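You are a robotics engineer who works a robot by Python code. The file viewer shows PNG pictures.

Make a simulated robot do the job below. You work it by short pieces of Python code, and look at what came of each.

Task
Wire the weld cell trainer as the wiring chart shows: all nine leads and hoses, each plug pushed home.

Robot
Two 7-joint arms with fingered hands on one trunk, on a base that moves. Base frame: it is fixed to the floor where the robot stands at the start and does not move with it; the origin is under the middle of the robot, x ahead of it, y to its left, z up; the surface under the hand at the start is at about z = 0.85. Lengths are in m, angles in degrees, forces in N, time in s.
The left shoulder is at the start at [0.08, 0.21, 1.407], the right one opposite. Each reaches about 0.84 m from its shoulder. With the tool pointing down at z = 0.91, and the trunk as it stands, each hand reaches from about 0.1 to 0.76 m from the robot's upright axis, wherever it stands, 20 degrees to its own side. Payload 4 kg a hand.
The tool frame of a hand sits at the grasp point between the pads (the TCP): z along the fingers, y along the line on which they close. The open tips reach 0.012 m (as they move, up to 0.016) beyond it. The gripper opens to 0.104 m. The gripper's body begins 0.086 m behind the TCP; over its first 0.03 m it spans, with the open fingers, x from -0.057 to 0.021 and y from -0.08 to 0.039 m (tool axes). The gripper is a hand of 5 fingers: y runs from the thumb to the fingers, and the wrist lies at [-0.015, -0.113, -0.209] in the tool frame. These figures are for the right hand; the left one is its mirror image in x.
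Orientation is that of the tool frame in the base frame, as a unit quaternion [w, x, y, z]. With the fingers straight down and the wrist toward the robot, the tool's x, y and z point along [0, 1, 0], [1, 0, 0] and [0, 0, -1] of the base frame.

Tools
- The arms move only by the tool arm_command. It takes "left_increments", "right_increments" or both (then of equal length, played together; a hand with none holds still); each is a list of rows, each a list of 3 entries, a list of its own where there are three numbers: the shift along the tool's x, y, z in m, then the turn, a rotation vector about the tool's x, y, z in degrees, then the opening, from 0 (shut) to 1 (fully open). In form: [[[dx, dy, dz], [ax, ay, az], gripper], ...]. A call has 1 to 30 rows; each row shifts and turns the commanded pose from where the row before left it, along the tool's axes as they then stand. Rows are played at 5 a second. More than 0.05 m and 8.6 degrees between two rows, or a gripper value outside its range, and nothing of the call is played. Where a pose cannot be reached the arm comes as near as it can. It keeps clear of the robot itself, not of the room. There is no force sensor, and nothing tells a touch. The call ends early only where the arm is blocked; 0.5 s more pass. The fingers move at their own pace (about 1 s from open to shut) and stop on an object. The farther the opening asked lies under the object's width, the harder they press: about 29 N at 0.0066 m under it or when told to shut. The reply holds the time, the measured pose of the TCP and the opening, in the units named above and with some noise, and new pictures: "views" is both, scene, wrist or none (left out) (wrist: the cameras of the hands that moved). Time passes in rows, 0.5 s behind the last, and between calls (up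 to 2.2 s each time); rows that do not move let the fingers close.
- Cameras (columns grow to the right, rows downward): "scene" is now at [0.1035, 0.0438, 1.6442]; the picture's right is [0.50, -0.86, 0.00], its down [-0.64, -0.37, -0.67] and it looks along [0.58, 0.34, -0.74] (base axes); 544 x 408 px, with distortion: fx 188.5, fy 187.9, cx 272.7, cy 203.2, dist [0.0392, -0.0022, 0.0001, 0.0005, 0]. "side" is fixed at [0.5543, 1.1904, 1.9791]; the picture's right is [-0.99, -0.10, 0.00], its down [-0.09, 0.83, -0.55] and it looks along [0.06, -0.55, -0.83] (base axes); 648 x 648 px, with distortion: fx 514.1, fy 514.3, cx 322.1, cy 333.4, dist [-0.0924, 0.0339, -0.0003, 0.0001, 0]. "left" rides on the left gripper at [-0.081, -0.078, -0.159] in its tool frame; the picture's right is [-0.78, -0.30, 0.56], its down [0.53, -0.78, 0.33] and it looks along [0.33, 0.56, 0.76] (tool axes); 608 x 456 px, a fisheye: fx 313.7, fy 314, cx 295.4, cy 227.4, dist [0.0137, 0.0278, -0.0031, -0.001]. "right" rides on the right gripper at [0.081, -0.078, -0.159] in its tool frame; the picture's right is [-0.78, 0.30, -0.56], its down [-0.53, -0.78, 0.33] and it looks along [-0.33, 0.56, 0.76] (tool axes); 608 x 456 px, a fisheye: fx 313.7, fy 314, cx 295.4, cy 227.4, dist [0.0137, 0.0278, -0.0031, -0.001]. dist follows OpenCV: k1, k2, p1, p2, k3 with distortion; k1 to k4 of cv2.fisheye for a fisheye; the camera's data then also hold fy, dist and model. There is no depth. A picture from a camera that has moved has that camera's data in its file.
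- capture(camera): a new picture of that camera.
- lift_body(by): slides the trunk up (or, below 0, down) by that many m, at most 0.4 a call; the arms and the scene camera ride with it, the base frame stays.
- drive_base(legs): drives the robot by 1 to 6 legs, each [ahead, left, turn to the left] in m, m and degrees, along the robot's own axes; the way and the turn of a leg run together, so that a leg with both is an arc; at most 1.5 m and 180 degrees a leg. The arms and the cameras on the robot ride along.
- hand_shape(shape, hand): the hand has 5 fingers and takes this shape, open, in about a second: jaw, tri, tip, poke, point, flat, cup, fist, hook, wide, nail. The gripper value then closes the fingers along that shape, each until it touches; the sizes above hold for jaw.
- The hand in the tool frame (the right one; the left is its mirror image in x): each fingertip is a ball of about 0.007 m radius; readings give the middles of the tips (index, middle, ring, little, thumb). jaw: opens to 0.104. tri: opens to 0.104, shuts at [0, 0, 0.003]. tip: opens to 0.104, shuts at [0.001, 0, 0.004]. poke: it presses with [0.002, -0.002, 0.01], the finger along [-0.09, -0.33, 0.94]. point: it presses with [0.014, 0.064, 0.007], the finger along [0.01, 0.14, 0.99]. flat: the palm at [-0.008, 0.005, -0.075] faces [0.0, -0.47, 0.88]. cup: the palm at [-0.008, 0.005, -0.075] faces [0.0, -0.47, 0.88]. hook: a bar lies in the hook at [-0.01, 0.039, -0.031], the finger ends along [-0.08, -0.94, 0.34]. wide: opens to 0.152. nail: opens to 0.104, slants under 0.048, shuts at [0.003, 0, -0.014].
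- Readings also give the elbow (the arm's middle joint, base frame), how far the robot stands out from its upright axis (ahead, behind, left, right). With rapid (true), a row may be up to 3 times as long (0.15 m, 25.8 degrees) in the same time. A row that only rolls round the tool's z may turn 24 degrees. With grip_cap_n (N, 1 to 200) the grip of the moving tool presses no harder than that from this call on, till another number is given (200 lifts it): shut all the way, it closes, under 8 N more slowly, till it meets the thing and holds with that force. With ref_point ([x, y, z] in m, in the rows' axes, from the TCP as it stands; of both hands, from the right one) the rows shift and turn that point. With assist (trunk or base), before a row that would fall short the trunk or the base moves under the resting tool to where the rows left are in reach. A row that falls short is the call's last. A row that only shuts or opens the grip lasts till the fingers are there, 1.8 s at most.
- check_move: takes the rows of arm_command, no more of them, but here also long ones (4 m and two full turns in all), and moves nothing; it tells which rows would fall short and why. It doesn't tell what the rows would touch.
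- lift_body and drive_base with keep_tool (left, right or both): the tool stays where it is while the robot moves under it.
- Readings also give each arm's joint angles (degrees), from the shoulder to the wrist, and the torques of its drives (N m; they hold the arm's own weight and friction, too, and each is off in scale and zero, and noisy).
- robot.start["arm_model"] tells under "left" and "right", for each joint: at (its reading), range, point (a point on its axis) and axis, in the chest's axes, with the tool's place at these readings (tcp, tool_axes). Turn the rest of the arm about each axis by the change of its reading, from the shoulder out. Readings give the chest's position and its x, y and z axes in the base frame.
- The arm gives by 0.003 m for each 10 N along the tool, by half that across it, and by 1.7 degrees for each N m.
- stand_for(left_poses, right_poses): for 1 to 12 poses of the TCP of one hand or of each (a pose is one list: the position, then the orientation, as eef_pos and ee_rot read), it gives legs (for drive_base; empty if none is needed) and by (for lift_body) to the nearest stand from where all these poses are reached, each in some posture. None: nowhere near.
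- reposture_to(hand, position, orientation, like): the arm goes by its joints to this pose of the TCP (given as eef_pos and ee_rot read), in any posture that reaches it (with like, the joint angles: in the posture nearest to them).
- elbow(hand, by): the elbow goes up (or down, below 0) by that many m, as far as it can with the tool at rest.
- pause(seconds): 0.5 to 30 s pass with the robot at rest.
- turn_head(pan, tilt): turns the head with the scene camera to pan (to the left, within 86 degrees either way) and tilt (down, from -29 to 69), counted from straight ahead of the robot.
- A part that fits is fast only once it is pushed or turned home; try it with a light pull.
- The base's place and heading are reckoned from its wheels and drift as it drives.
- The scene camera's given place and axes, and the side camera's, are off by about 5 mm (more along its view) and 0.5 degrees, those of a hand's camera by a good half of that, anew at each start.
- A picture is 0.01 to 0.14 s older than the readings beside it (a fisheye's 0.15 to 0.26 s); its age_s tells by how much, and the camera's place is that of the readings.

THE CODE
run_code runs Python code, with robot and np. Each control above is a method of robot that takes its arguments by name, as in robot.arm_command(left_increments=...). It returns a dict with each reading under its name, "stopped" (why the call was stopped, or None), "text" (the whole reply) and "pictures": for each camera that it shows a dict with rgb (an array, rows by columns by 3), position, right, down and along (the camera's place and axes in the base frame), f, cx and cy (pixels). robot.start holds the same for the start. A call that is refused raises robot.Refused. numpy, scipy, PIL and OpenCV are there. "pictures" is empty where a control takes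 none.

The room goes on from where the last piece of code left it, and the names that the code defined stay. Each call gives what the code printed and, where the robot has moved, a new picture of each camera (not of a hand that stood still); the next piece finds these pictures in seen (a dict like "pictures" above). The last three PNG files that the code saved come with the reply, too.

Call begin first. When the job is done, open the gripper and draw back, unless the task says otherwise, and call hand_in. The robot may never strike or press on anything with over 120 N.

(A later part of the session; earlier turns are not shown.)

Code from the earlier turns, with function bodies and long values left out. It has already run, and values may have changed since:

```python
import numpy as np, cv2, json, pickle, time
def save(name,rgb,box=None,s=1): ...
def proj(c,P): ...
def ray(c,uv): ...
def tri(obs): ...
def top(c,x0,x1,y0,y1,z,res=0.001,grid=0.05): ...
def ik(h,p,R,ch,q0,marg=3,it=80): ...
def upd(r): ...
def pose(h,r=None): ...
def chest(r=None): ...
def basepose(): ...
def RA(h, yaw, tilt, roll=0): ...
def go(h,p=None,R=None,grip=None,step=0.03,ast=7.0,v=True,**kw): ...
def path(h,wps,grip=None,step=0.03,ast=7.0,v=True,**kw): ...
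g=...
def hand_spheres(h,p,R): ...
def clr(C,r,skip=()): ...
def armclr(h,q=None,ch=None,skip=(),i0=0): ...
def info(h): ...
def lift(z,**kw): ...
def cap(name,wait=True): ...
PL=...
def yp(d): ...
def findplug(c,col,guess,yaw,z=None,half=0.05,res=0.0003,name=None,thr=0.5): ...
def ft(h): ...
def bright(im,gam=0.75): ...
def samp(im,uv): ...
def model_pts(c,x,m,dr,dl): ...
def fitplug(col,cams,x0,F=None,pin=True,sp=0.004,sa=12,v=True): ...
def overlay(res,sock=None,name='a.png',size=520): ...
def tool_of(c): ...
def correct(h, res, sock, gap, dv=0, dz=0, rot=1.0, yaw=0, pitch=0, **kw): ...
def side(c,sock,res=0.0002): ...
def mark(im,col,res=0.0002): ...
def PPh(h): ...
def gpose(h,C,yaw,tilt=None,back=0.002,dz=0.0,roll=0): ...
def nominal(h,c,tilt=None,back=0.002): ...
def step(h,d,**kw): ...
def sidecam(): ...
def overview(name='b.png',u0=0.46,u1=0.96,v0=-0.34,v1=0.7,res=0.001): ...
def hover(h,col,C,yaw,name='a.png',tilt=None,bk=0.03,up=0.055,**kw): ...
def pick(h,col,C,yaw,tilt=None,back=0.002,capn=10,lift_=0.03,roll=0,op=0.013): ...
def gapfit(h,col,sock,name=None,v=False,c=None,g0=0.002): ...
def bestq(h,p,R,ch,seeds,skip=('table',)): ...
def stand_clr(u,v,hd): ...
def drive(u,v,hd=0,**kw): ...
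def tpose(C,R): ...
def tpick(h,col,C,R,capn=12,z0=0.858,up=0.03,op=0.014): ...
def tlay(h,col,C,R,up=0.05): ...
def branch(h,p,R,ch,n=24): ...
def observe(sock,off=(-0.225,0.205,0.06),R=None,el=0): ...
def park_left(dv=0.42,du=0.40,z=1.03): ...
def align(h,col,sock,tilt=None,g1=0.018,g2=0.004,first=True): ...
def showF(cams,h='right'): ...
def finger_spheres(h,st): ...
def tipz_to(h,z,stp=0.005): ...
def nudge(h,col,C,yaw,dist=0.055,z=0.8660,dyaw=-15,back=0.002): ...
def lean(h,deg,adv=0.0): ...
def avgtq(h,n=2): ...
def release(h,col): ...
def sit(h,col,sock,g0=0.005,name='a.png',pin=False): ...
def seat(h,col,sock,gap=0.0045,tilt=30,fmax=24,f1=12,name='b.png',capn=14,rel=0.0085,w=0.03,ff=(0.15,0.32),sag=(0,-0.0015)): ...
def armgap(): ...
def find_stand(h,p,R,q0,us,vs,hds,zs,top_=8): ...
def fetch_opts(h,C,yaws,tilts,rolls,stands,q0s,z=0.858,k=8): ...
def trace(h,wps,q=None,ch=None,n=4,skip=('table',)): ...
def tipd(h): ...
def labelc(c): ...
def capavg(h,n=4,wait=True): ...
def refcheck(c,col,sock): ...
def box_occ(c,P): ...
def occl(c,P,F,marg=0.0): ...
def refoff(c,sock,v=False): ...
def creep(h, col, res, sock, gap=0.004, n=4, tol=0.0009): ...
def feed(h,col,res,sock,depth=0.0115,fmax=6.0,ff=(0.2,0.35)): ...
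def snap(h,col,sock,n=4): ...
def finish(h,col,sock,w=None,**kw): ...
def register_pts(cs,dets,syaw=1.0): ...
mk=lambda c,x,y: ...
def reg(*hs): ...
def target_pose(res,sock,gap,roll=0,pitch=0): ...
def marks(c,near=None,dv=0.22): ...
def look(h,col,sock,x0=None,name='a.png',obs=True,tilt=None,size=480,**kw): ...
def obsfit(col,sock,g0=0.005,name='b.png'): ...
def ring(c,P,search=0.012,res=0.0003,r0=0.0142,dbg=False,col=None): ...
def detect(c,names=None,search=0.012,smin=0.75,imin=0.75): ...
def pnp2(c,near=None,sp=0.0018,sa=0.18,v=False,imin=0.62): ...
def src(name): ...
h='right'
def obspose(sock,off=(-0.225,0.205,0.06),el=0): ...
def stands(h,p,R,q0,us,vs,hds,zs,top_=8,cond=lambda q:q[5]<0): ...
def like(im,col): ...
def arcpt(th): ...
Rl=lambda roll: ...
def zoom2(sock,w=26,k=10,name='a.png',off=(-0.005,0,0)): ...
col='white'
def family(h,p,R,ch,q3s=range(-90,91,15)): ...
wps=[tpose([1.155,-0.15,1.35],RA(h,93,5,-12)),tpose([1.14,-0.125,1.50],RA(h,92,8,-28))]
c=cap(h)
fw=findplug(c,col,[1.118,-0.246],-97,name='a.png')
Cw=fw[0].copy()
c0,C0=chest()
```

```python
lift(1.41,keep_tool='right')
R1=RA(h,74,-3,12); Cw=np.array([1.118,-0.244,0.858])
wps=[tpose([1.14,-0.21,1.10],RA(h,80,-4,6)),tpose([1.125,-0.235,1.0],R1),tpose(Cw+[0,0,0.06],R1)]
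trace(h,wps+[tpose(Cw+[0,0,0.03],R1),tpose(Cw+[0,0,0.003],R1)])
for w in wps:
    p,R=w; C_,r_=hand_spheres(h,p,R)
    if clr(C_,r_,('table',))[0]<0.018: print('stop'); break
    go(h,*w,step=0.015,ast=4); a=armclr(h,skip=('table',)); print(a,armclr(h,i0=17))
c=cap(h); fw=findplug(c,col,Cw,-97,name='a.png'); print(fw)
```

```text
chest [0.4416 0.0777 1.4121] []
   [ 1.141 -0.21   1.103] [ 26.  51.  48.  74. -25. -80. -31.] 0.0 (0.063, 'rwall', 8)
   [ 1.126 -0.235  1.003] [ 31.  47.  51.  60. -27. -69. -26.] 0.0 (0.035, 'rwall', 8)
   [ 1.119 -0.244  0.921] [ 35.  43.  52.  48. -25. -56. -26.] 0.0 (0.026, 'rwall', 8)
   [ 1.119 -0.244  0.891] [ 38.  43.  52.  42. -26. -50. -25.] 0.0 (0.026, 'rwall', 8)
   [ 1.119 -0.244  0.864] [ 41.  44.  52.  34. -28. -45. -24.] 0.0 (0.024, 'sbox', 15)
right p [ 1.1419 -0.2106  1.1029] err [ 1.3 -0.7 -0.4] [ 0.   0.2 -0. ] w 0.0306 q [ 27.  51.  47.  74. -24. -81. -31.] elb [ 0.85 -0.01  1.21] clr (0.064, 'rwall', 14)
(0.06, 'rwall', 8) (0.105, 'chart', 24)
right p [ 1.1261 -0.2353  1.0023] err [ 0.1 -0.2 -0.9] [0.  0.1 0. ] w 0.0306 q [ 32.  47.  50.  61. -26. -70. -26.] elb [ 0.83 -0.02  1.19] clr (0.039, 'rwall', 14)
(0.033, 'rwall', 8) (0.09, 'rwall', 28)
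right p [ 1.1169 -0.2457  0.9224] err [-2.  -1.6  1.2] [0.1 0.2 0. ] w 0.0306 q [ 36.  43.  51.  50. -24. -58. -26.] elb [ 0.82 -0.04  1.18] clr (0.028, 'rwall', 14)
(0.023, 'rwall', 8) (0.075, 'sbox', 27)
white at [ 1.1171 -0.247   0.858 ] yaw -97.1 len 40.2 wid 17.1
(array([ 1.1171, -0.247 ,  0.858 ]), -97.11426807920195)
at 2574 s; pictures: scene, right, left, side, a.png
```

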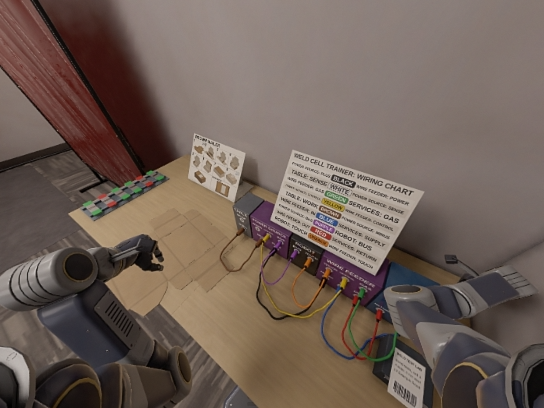

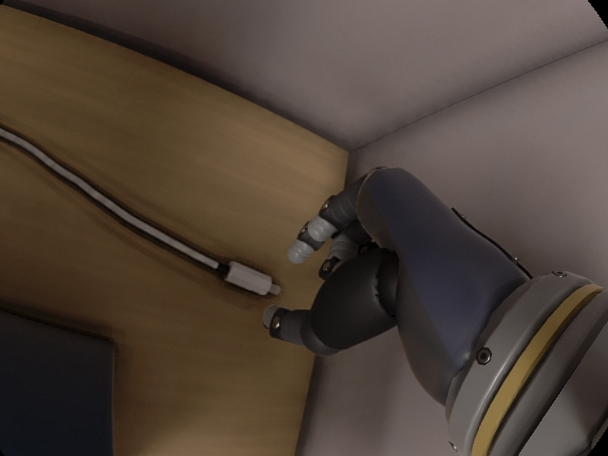

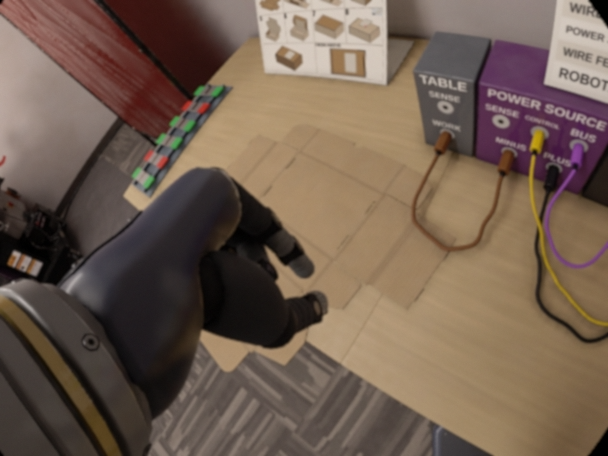

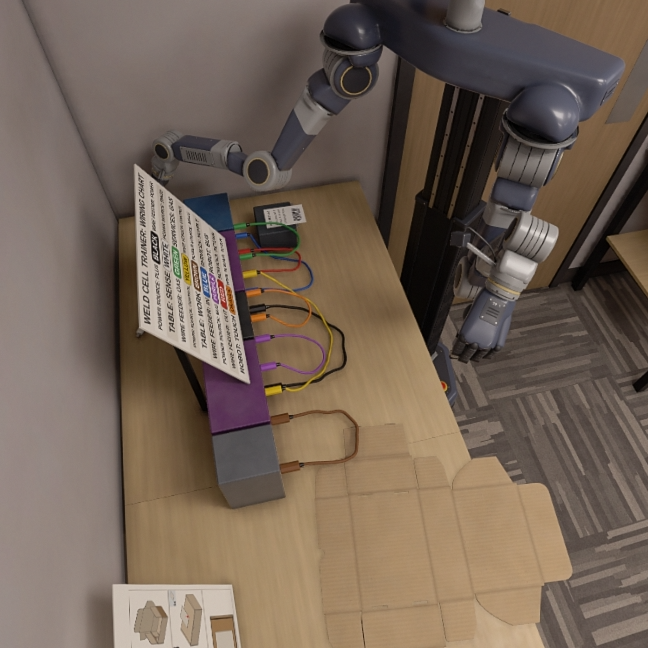

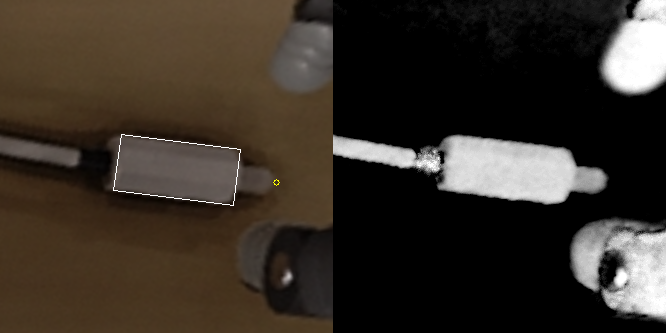

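```python
lift(1.395,keep_tool='right')
Cw=np.array([1.1172,-0.2435,0.858]); R2=RA(h,84,0,1); C2=np.array([1.168,-0.235,0.858])
mid=[tpose([1.145,-0.240,0.868],RA(h,79,-2,8)),tpose([*C2[:2],0.866],R2)]
trace(h,[tpose(Cw+[0,0,0.003],R1)]+mid+[tpose(C2,R2)])
tpick(h,col,Cw,R1,capn=8,op=0.010,up=0.005); print(tipd(h),armclr(h,skip=('table',)))
if tipd(h)>0.019:
    for w in mid: go(h,*w,step=0.004,ast=2); print(tipd(h),armclr(h,skip=('table',)))
```

```text
chest [0.4427 0.0777 1.3974] []
   [ 1.118 -0.244  0.864] [ 39.  43.  52.  39. -26. -48. -25.] 0.0 (0.023, 'sbox', 15)
   [ 1.146 -0.24   0.871] [ 41.  45.  52.  35. -22. -45. -32.] 0.0 (0.03, 'sbox', 15)
   [ 1.168 -0.235  0.869] [ 43.  45.  53.  32. -11. -39. -46.] 0.0 (0.022, 'sbox', 15)
   [ 1.168 -0.235  0.861] [ 44.  46.  53.  30. -11. -37. -46.] 0.0001 (0.022, 'sbox', 15)
dz 0.0015 [-0.3 -2.2 -7.7] [0.8591 0.8684]
held (0.0106, [0.0022, 0.0116, 0.0035], [0.0001, -0.0146, 0.0029])
lifted (0.0097, [0.0016, 0.0101, 0.0041], [0.0007, -0.0132, 0.0024])
0.0234 (0.022, 'sbox', 15)
right p [ 1.1464 -0.2407  0.8717] err [ 0.6 -0.6  0.4] [-0.3 -0.3  0.2] w 0.0081 q [ 41.  45.  51.  36. -21. -44. -32.] elb [ 0.83 -0.06  1.18] clr (0.027, 'rwall', 14)
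0.0249 (0.027, 'rwall', 14)
right p [ 1.1677 -0.2353  0.8684] err [-0.6 -0.3 -0.9] [ 0.  -0.3 -0.2] w 0.0081 q [ 43.  45.  52.  32.  -9. -39. -46.] elb [ 0.83 -0.07  1.18] clr (0.02, 'rwall', 14)
0.0253 (0.02, 'rwall', 14)
at 2587 s; pictures: scene, right, left, side
```

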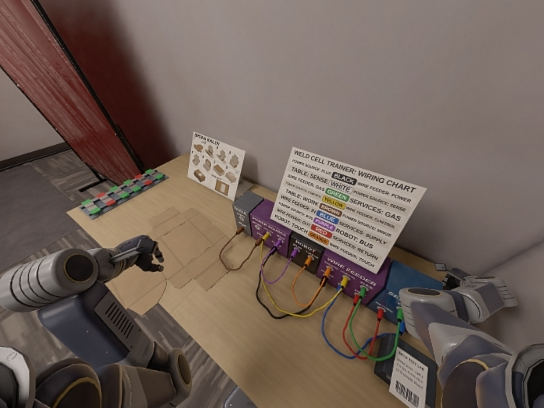

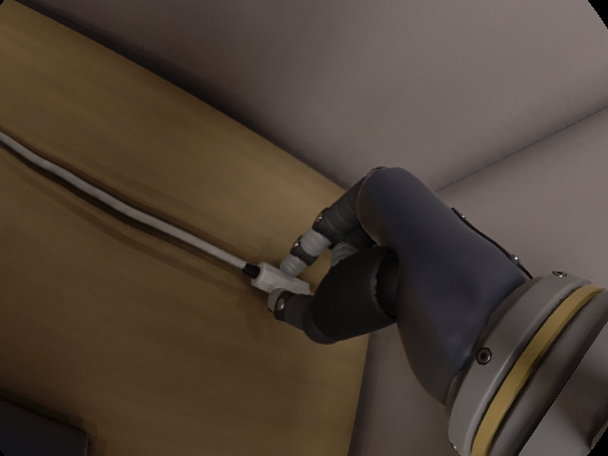

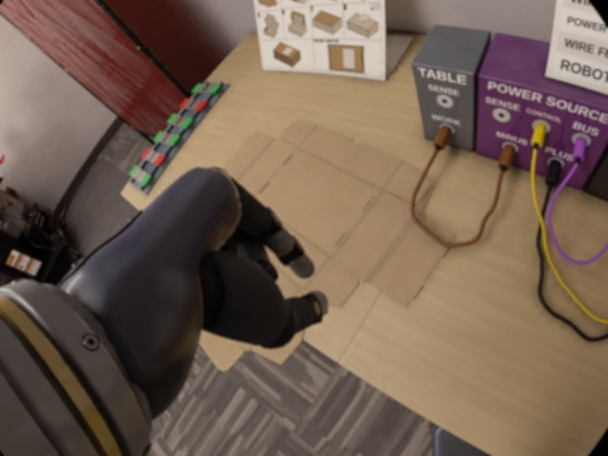

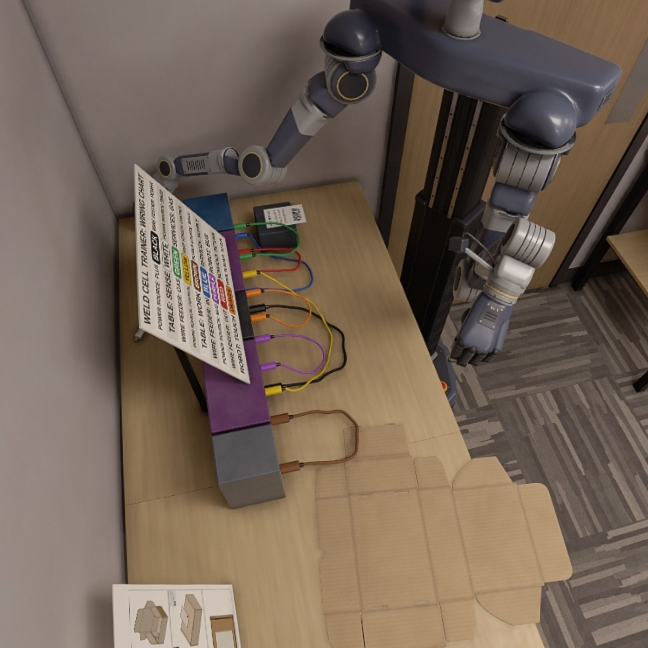

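```python
go(h,*tpose([*C2[:2],0.8625],R2),step=0.003,v=False,check=False)
go(h,grip=(2*PL[col]['r']+0.012)/0.104,v=False); go(h,*tpose([C2[0],C2[1]-0.002,0.905],R2),step=0.008); print(armclr(h,skip=('table',)))
c=cap(h); fw=findplug(c,col,[C2[0],C2[1]-0.005],-96,name='a.png'); print(fw)
```

```text
right p [ 1.167 -0.236  0.908] err [-1.3  1.1 -0.3] [ 0.  -0.3 -0.2] w 0.0277 q [ 40.  44.  51.  42.  -9. -47. -44.] elb [ 0.82 -0.05  1.17] clr (0.019, 'rwall', 14)
(0.019, 'rwall', 14)
white at [ 1.1682 -0.2383  0.858 ] yaw -88.6 len 44.5 wid 19.8
(array([ 1.1682, -0.2383,  0.858 ]), -88.61654178733181)
at 2592 s; pictures: scene, right, side, a.png
```

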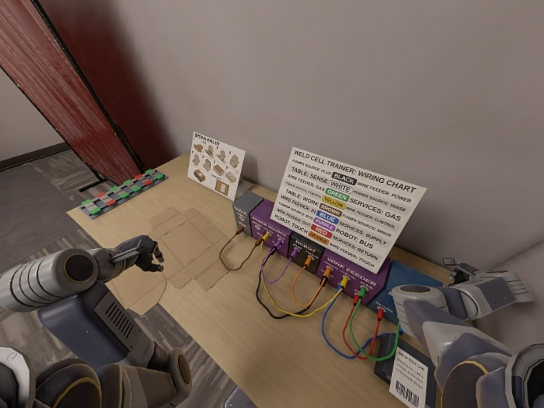

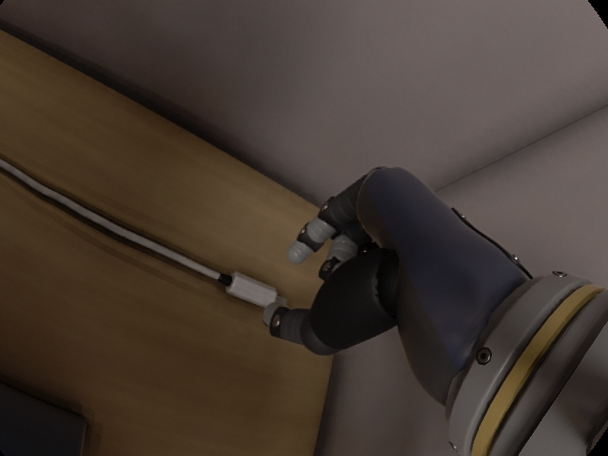

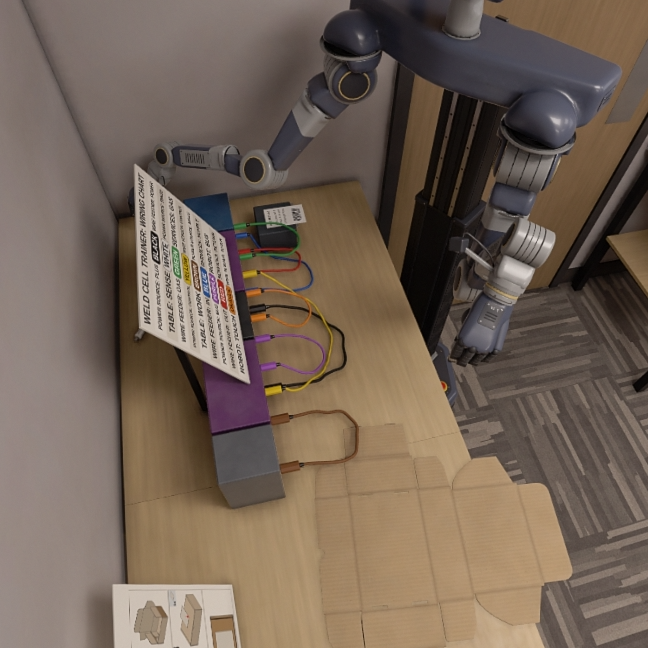

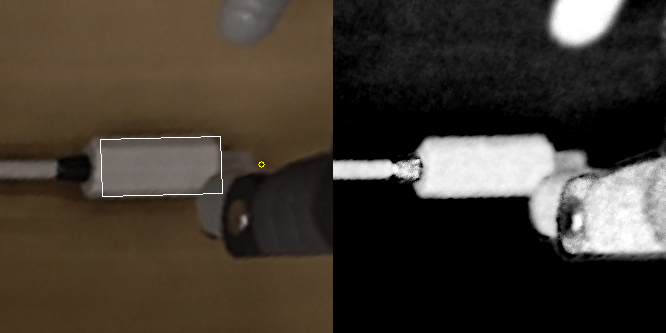

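```python
R2=RA(h,85,-1,0.5); C2=np.array([1.1682,-0.2345,0.858])
trace(h,[tpose(C2+[0,0,0.03],R2),tpose(C2+[0,0,-0.001],R2)])
tpick(h,col,C2,R2,capn=11,op=0.011); print(tipd(h),armclr(h,skip=('table',)))
c=cap(h); save('a.png',bright(cv2.resize(np.asarray(c['rgb'])[190:380,190:400],None,fx=3,fy=3,interpolation=cv2.INTER_CUBIC)))
```

```text
[ 1.169 -0.234  0.891] [ 40.  44.  51.  39.  -9. -43. -45.] 0.0001 (0.024, 'sbox', 15)
   [ 1.169 -0.234  0.86 ] [ 44.  45.  51.  30.  -9. -37. -47.] 0.0 (0.019, 'sbox', 15)
dz -0.001 [ 1.1 -0.8 -4.5] [0.8559 0.8573]
held (0.0117, [0.0019, 0.0142, 0.0039], [-0.0004, -0.0112, 0.0031])
lifted (0.0117, [0.0019, 0.0142, 0.0039], [-0.0004, -0.0112, 0.0031])
0.0255 (0.023, 'rwall', 14)
at 2603 s; pictures: scene, right, side, a.png
```

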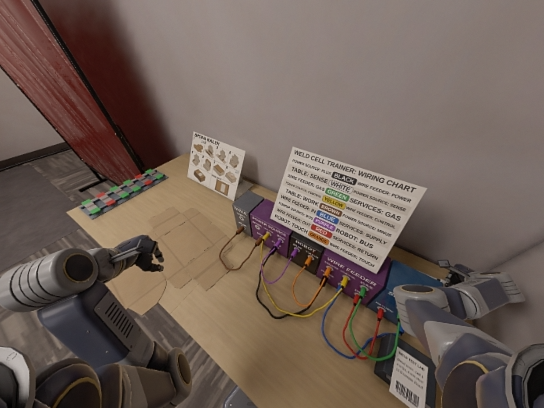

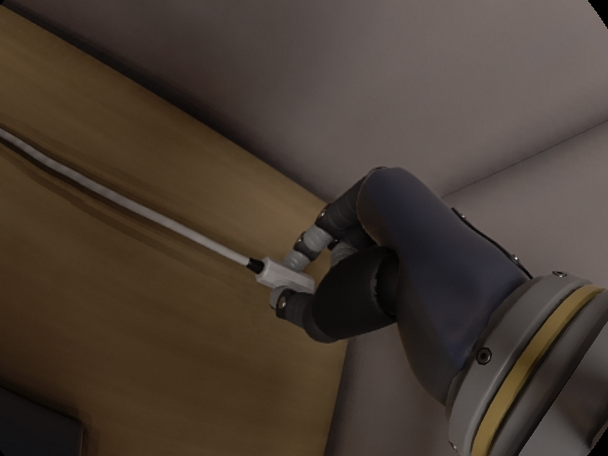

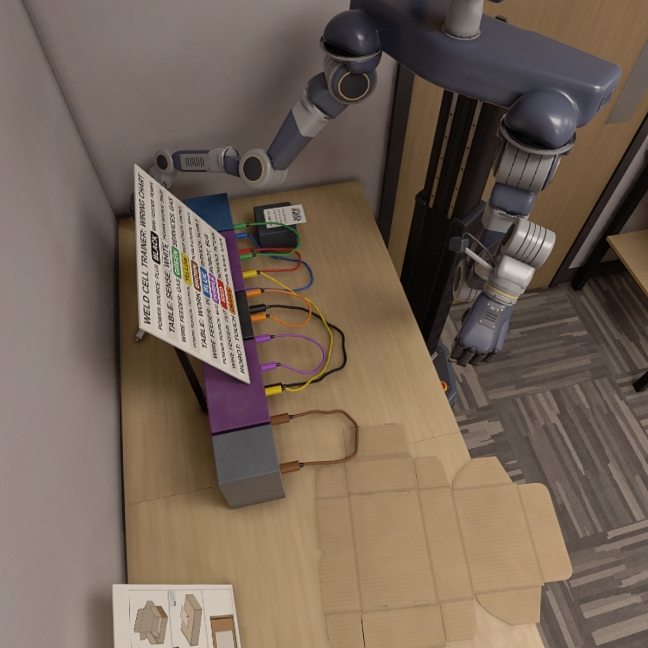

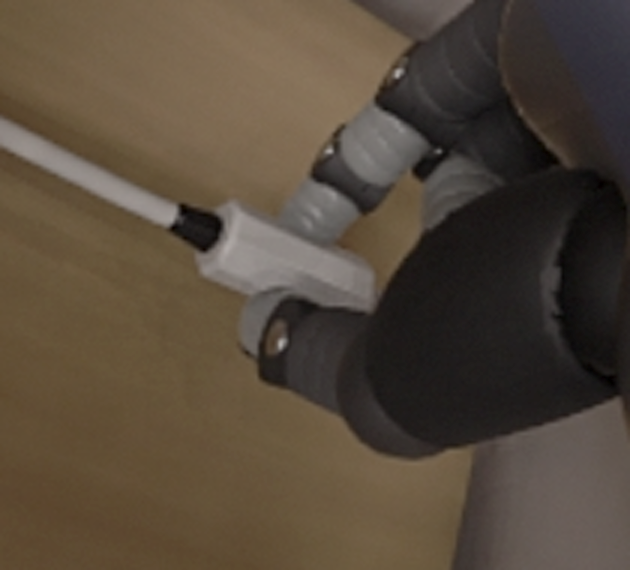

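```python
def stage(wps,step=0.007,ast=3):
    for w in wps:
        go(h,*w,step=step,ast=ast,v=False); d=tipd(h); print(w[0].round(3),d,ft(h)[0],armclr(h,skip=('table',)))
        if d<0.0225: print('hold doubtful'); return False
    return True
wps=[tpose([1.168,-0.225,0.95],RA(h,86,-3,1)),tpose([1.165,-0.20,1.04],RA(h,88,-5,0))]
trace(h,wps); ok=stage(wps)
if ok:
    lift(1.455,keep_tool='right'); print(tipd(h))
    wps=[tpose([1.16,-0.18,1.13],RA(h,90,-6,-2)),tpose([1.16,-0.17,1.21],RA(h,90,-6,-4)),tpose([1.16,-0.16,1.30],RA(h,90,-8,-9))]
    trace(h,wps); ok=stage(wps)
```

```text
[ 1.168 -0.225  0.953] [ 33.  44.  52.  54. -13. -55. -42.] 0.0 (0.041, 'rwall', 14)
   [ 1.165 -0.2    1.043] [ 26.  46.  50.  70. -16. -69. -39.] 0.0 (0.06, 'bwall', 1)
[ 1.168 -0.225  0.953] 0.0255 0.0117 (0.039, 'rwall', 14)
[ 1.165 -0.2    1.043] 0.0255 0.0117 (0.061, 'bwall', 1)
chest [0.4417 0.0772 1.4565] []
0.0255
   [ 1.16  -0.18   1.133] [ 22.  46.  49.  77. -15. -72. -40.] 0.0 (0.066, 'chart', 15)
   [ 1.16  -0.17   1.213] [ 21.  52.  46.  83. -19. -82. -39.] 0.0 (0.069, 'bwall', 1)
   [ 1.16  -0.16   1.303] [ 20.  60.  42.  89. -23. -89. -38.] 0.0 (0.074, 'bwall', 1)
[ 1.16  -0.18   1.133] 0.0252 0.0098 (0.068, 'chart', 15)
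[ 1.16  -0.17   1.213] 0.0252 0.0108 (0.072, 'bwall', 1)
[ 1.16  -0.16   1.303] 0.0252 0.0107 (0.077, 'bwall', 1)
at 2620 s; pictures: scene, right, left, side
```

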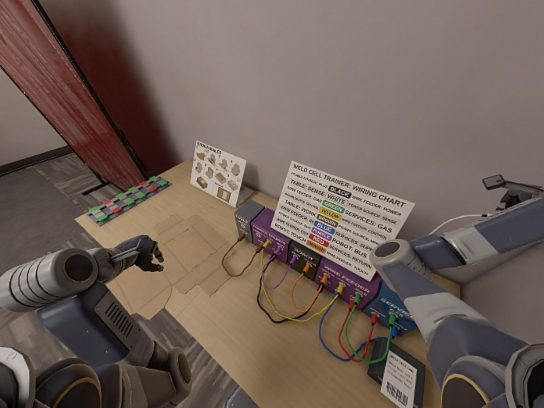

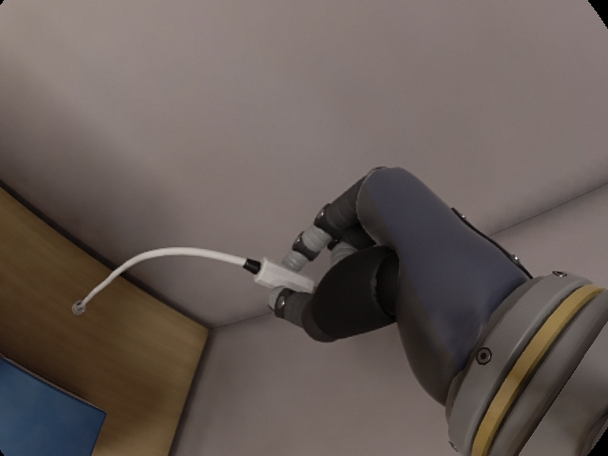

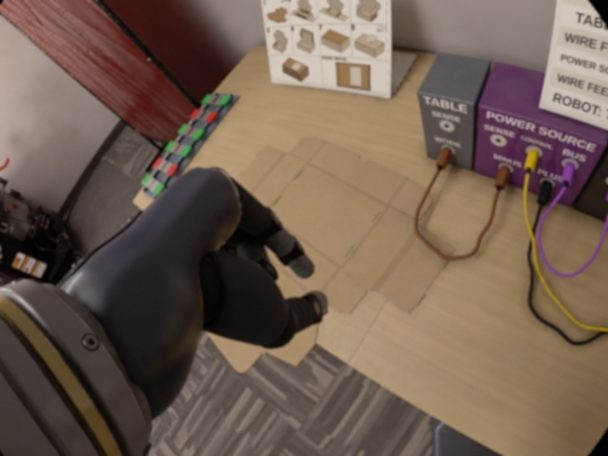

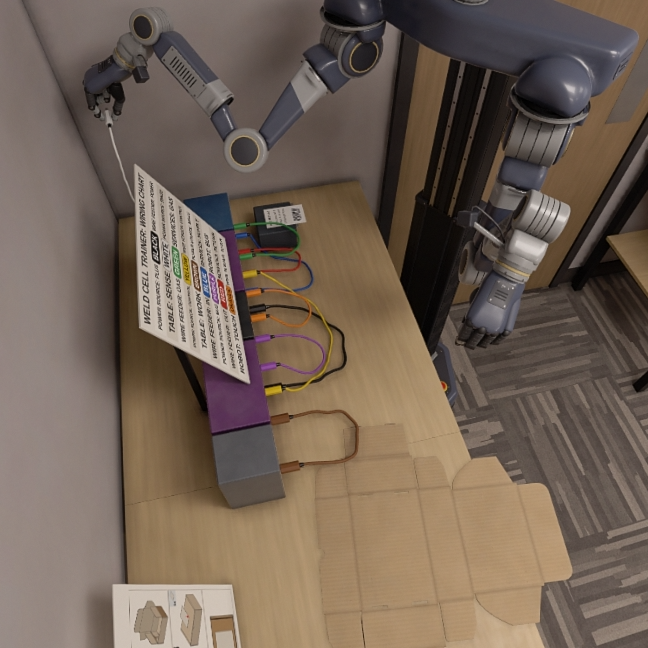

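```python
wps=[tpose([1.15,-0.175,1.39],RA(h,90,-10,-18)),tpose([1.13,-0.185,1.475],RA(h,90,-12,-28))]
trace(h,wps); ok=stage(wps); upd(robot.pause(seconds=1.5))
c=cap(h); s=sidecam(); save('a.png',np.asarray(s['rgb'])[0:330,0:330].repeat(2,0).repeat(2,1))
```

```text
[ 1.149 -0.174  1.393] [ 22.  67.  38.  94. -22. -93. -41.] 0.0 (0.093, 'bwall', 0)
   [ 1.129 -0.184  1.478] [ 24.  75.  35. 100. -22. -96. -43.] 0.0 (0.099, 'rwall', 8)
[ 1.149 -0.174  1.393] 0.0252 0.0107 (0.095, 'bwall', 0)
[ 1.129 -0.184  1.478] 0.0252 0.0107 (0.095, 'rwall', 8)
at 2631 s; pictures: scene, right, side, a.png
```

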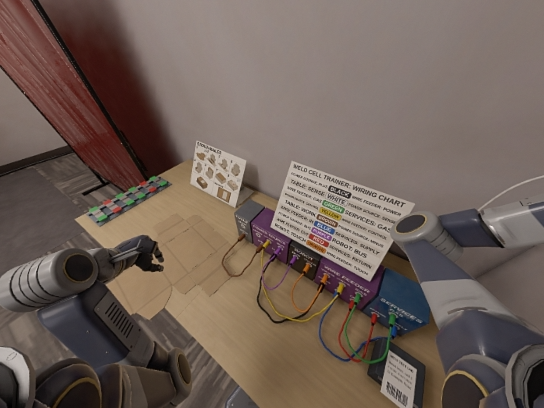

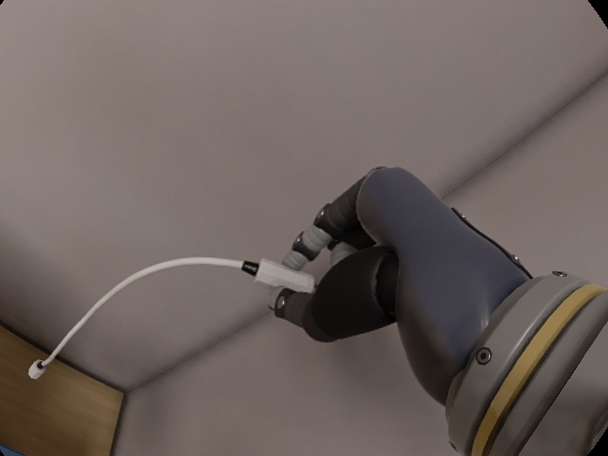

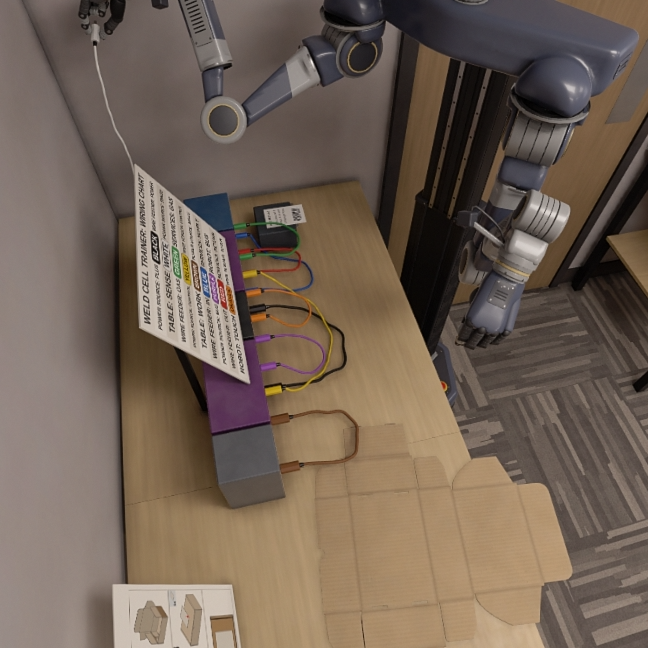

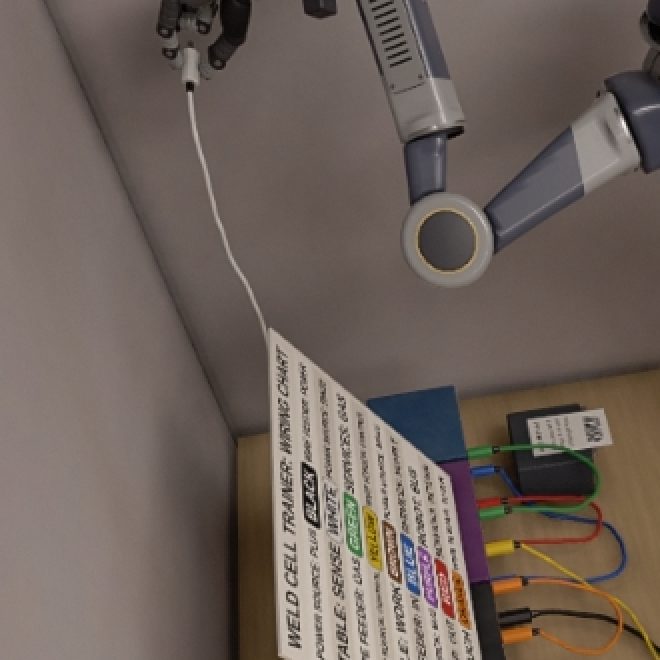

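```python
d=ray(c,[37,370]); o=np.array(c['position']); print(o,d)
for t in (0.45,0.5,0.55): P=o+t*d; print(t,P.round(3),proj(s,P).round(0))
print(tri([(c,np.array([47,362.])),(s,np.array([134,168.]))]))
```

```text
[ 0.9898 -0.0739  1.5638] [ 0.3173 -0.0699 -0.9457]
0.45 [ 1.133 -0.105  1.138] [135. 187.]
0.5 [ 1.148 -0.109  1.091] [135. 202.]
0.55 [ 1.164 -0.112  1.044] [134. 216.]
(array([ 1.1235, -0.1071,  1.1946]), [3.5, 1.7])
at 2631 s; pictures: none, as the robot has not moved
```

```python
b=basepose(); drive(0.13,0.09,b[2]); print(tipd(h)); info(h)
if tipd(h)>0.022:
    drive(0.13,0.09,3,keep_tool='right'); print(tipd(h)); info(h)
    wps=[tpose([0.72,-0.13,1.43],RA(h,90,-10,-30)),tpose([0.64,-0.08,1.33],RA(h,90,-10,-24)),tpose([0.635,-0.05,1.27],RA(h,90,-8,-18))]
    trace(h,wps); ok=stage(wps)
```

```text
base [ 0.1301  0.0873 35.0871] (0.039, 'table') []
0.0252
right p [ 0.8193 -0.1692  1.4792] err [0. 0. 0.] [0. 0. 0.] w 0.0107 q [ 25.  75.  36. 100. -20. -96. -43.] elb [0.59 0.02 1.36] clr (0.115, 'rwall', 14)
base [0.1292 0.0839 1.8871] (0.105, 'bench') []
0.025
right p [ 0.8158 -0.1829  1.4782] err [0. 0. 0.] [0. 0. 0.] w 0.0107 q [ -8.  73.  22.  82. -21. -82. -23.] elb [ 0.49 -0.06  1.35] clr (0.107, 'rwall', 14)
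   [ 0.719 -0.129  1.433] [-19.  57.  21. 110. -22. -92. -21.] 0.0 (0.134, 'rwall', 17)
   [ 0.639 -0.079  1.333] [-32.  34.  21. 125. -28. -93. -11.] 0.0 (0.134, 'rwall', 17)
   [ 0.634 -0.05   1.273] [-36.  26.  21. 122. -27. -90.  -2.] 0.0 (0.134, 'rwall', 17)
[ 0.719 -0.129  1.433] 0.0252 0.0107 (0.134, 'rwall', 17)
[ 0.639 -0.079  1.333] 0.0252 0.0098 (0.134, 'rwall', 17)
[ 0.634 -0.05   1.273] 0.0252 0.0098 (0.135, 'rwall', 17)
at 2653 s; pictures: scene, right, left, side
```

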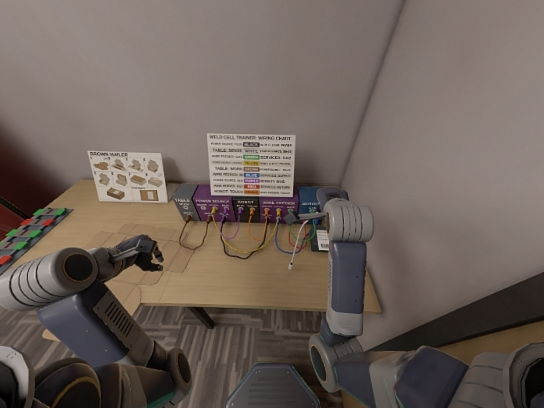

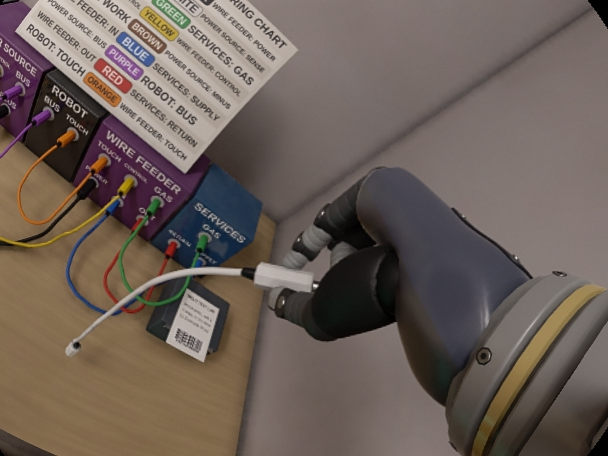

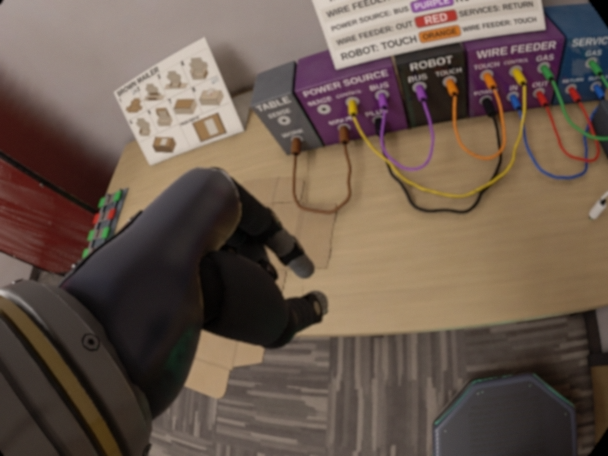

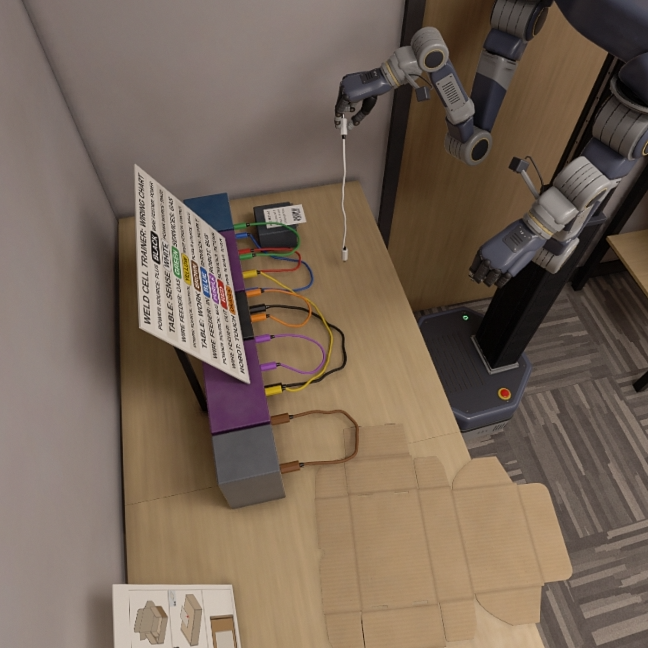

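```python
reg('left','right'); c=cap(h); s=sidecam(); P,e=tri([(c,np.array([72,349.])),(s,np.array([345,255.]))]); print(P,e,'from TCP',P-pose(h)[0])
b=basepose(); drive(0.125,0.68,b[2]); upd(robot.pause(seconds=1.5)); print(tipd(h)); info(h); info('left')
try: reg('right','left')
except Exception as ex: print(ex)
info(h)
```

```text
register n [10, 8] shift mm [-4.5  8.7 -0. ] yaw 0.34 rms 0.22
register n [11, 8] shift mm [ 0.1  0.  -0. ] yaw 0.01 rms 0.24
base [0.1256 0.0878 2.2382]
[0.6323 0.0262 0.9025] [1.7, 0.9] from TCP [ 0.0008  0.0686 -0.3717]
base [0.1256 0.6848 2.4382] (0.118, 'bench') []
0.0263
right p [0.6299 0.5491 1.2735] err [-0.3  1.2  1. ] [-0.   0.3 -0. ] w 0.0105 q [-35.  26.  21. 122. -27. -91.  -2.] elb [0.3  0.55 1.18] clr (0.27, 'card', 23)
left p [0.475  0.9987 1.2247] err [-0.5  2.7 -0.7] [0. 0. 0.] w 0.0087 q [  19.   14.   15.  136.   14. -114.   -1.] elb [0.25 0.91 1.16] clr (0.255, 'card', 23)
register n [3, 2] shift mm [ 1.  -3.7  0.6] yaw -0.07 rms 0.16
register n [3, 2] shift mm [-0.3  0.2  0.4] yaw 0.01 rms 0.13
base [0.1268 0.6821 2.3805]
right p [0.6308 0.5459 1.2745] err [-0.3  1.2  1. ] [-0.   0.3 -0. ] w 0.0105 q [-35.  26.  21. 122. -27. -91.  -2.] elb [0.3  0.55 1.18] clr (0.271, 'card', 23)
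at 2667 s; pictures: scene, right, left, side
```

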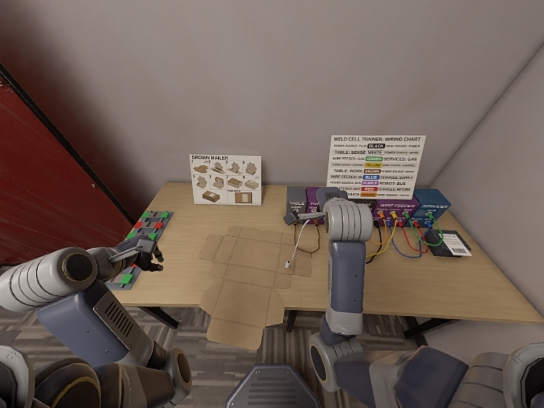

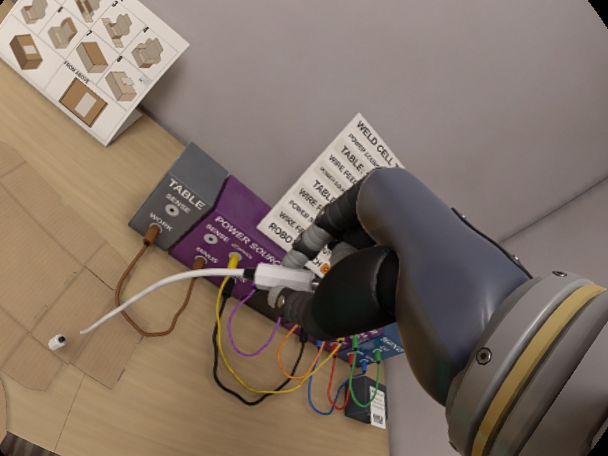

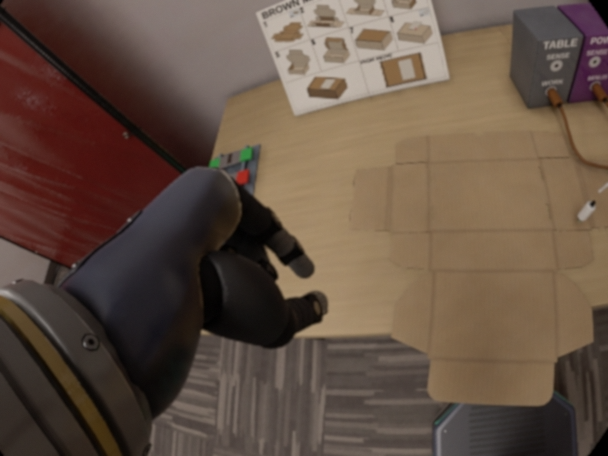

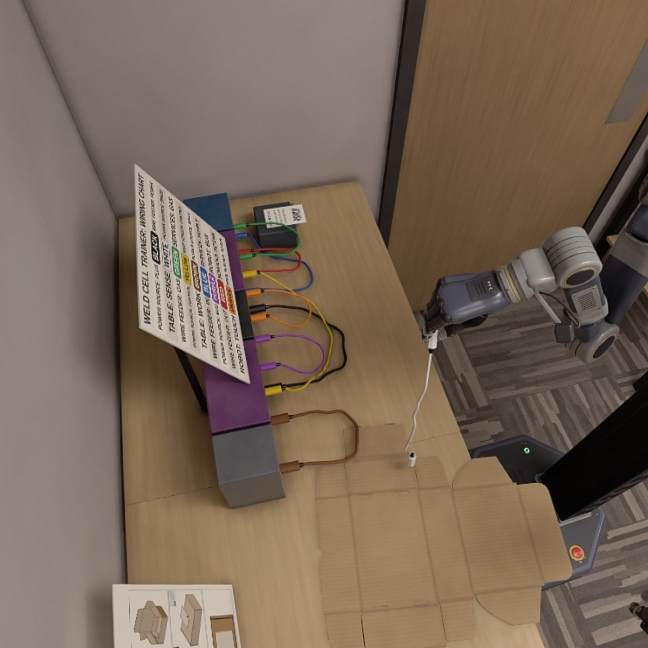

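```python
ok=stage([tpose([0.665,0.635,1.28],RA(h,90,-8,-18))]); upd(robot.pause(seconds=5))
wps=[tpose([0.665,0.633,1.245],RA(h,90,-8,-16)),tpose([0.662,0.605,1.205],RA(h,90,-8,-12)),tpose([0.656,0.545,1.15],RA(h,90,-8,-6)),tpose([0.646,0.465,1.07],RA(h,90,-6,0))]
trace(h,wps); ok=stage(wps,step=0.006); lift(1.35,keep_tool='right'); overview(v0=-0.1,v1=0.9)
```

```text
[0.664 0.635 1.283] 0.0254 0.0105 (0.286, 'card', 23)
   [0.664 0.633 1.248] [-41.  32.  15. 105. -35. -86.  11.] 0.0001 (0.277, 'card', 23)
   [0.662 0.605 1.208] [-39.  27.  18. 105. -30. -84.  10.] 0.0 (0.265, 'loops', 29)
   [0.656 0.545 1.153] [-33.  20.  23. 105. -21. -81.   3.] 0.0 (0.193, 'loops', 29)
   [0.646 0.465 1.073] [-23.  14.  30.  98.  -8. -73.  -9.] 0.0 (0.112, 'loops', 29)
[0.664 0.633 1.248] 0.0253 0.0103 (0.278, 'card', 23)
[0.662 0.605 1.208] 0.0246 0.0111 (0.271, 'card', 23)
[0.656 0.545 1.153] 0.0254 0.0107 (0.22, 'loops', 0)
[0.646 0.465 1.073] 0.0248 0.0107 (0.123, 'loops', 0)
chest [0.1294 0.6823 1.3518] []
at 2692 s; pictures: scene, right, left, side, b.png
```

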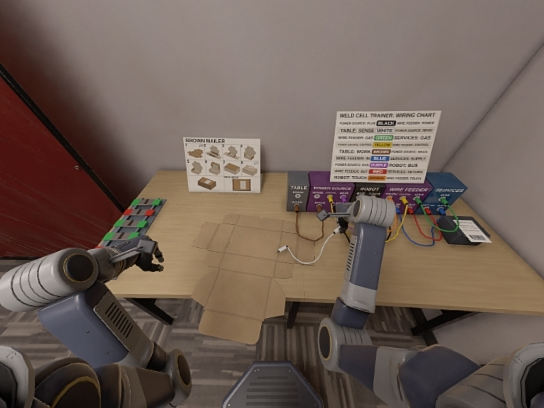

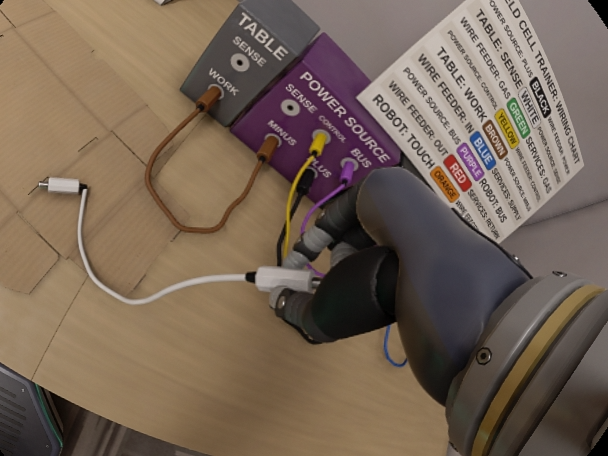

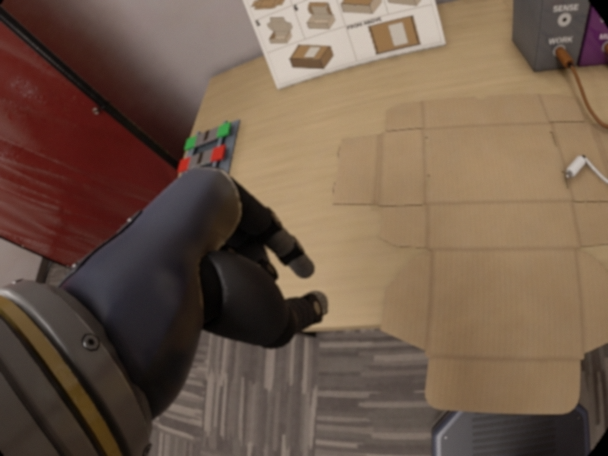

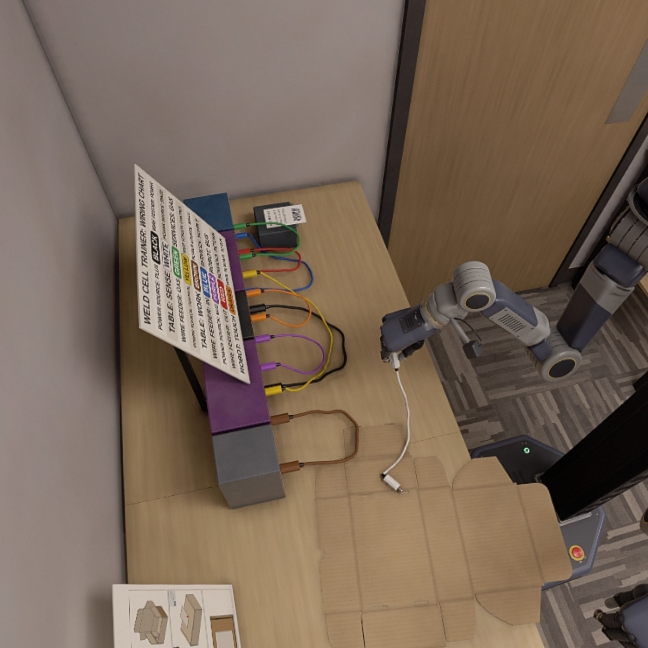

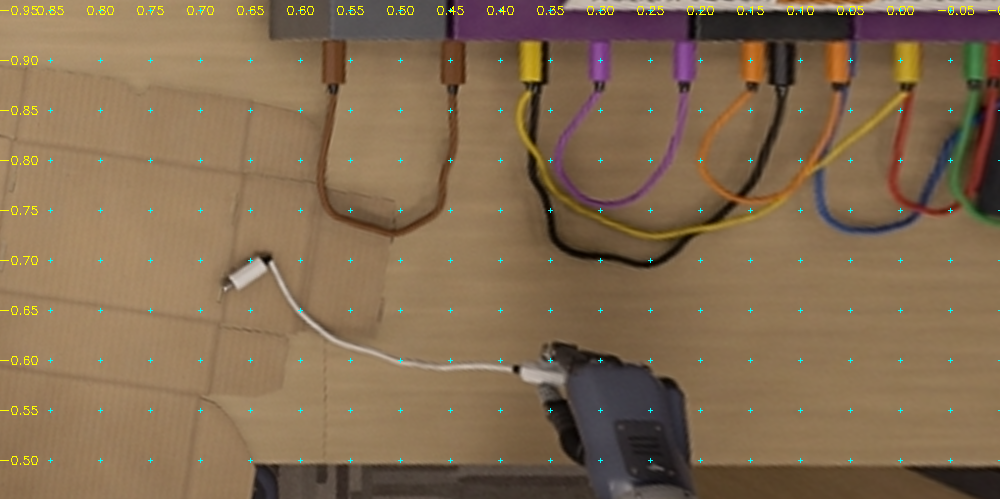

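```python
wps=[tpose([0.635,0.385,0.98],RA(h,88,-2,0)),tpose([0.625,0.33,0.915],RA(h,86,4,0)),tpose([0.62,0.305,0.88],RA(h,85,8,0))]
trace(h,wps); ok=stage(wps,step=0.006); overview(v0=-0.1,v1=0.9)
```

```text
[0.635 0.385 0.983] [-13.  17.  38.  99.   2. -78. -24.] 0.0 (0.067, 'loops', 0)
   [0.625 0.33  0.918] [ -4.  16.  44.  87.  13. -71. -36.] 0.0 (0.066, 'loops', 1)
   [0.62  0.305 0.883] [  3.  18.  46.  78.  17. -68. -43.] 0.0 (0.071, 'loops', 1)
[0.635 0.385 0.983] 0.0248 0.0087 (0.067, 'loops', 0)
[0.625 0.33  0.918] 0.0245 0.0105 (0.067, 'loops', 1)
[0.62  0.305 0.883] 0.0245 0.0105 (0.072, 'loops', 1)
at 2702 s; pictures: scene, right, side, b.png
```

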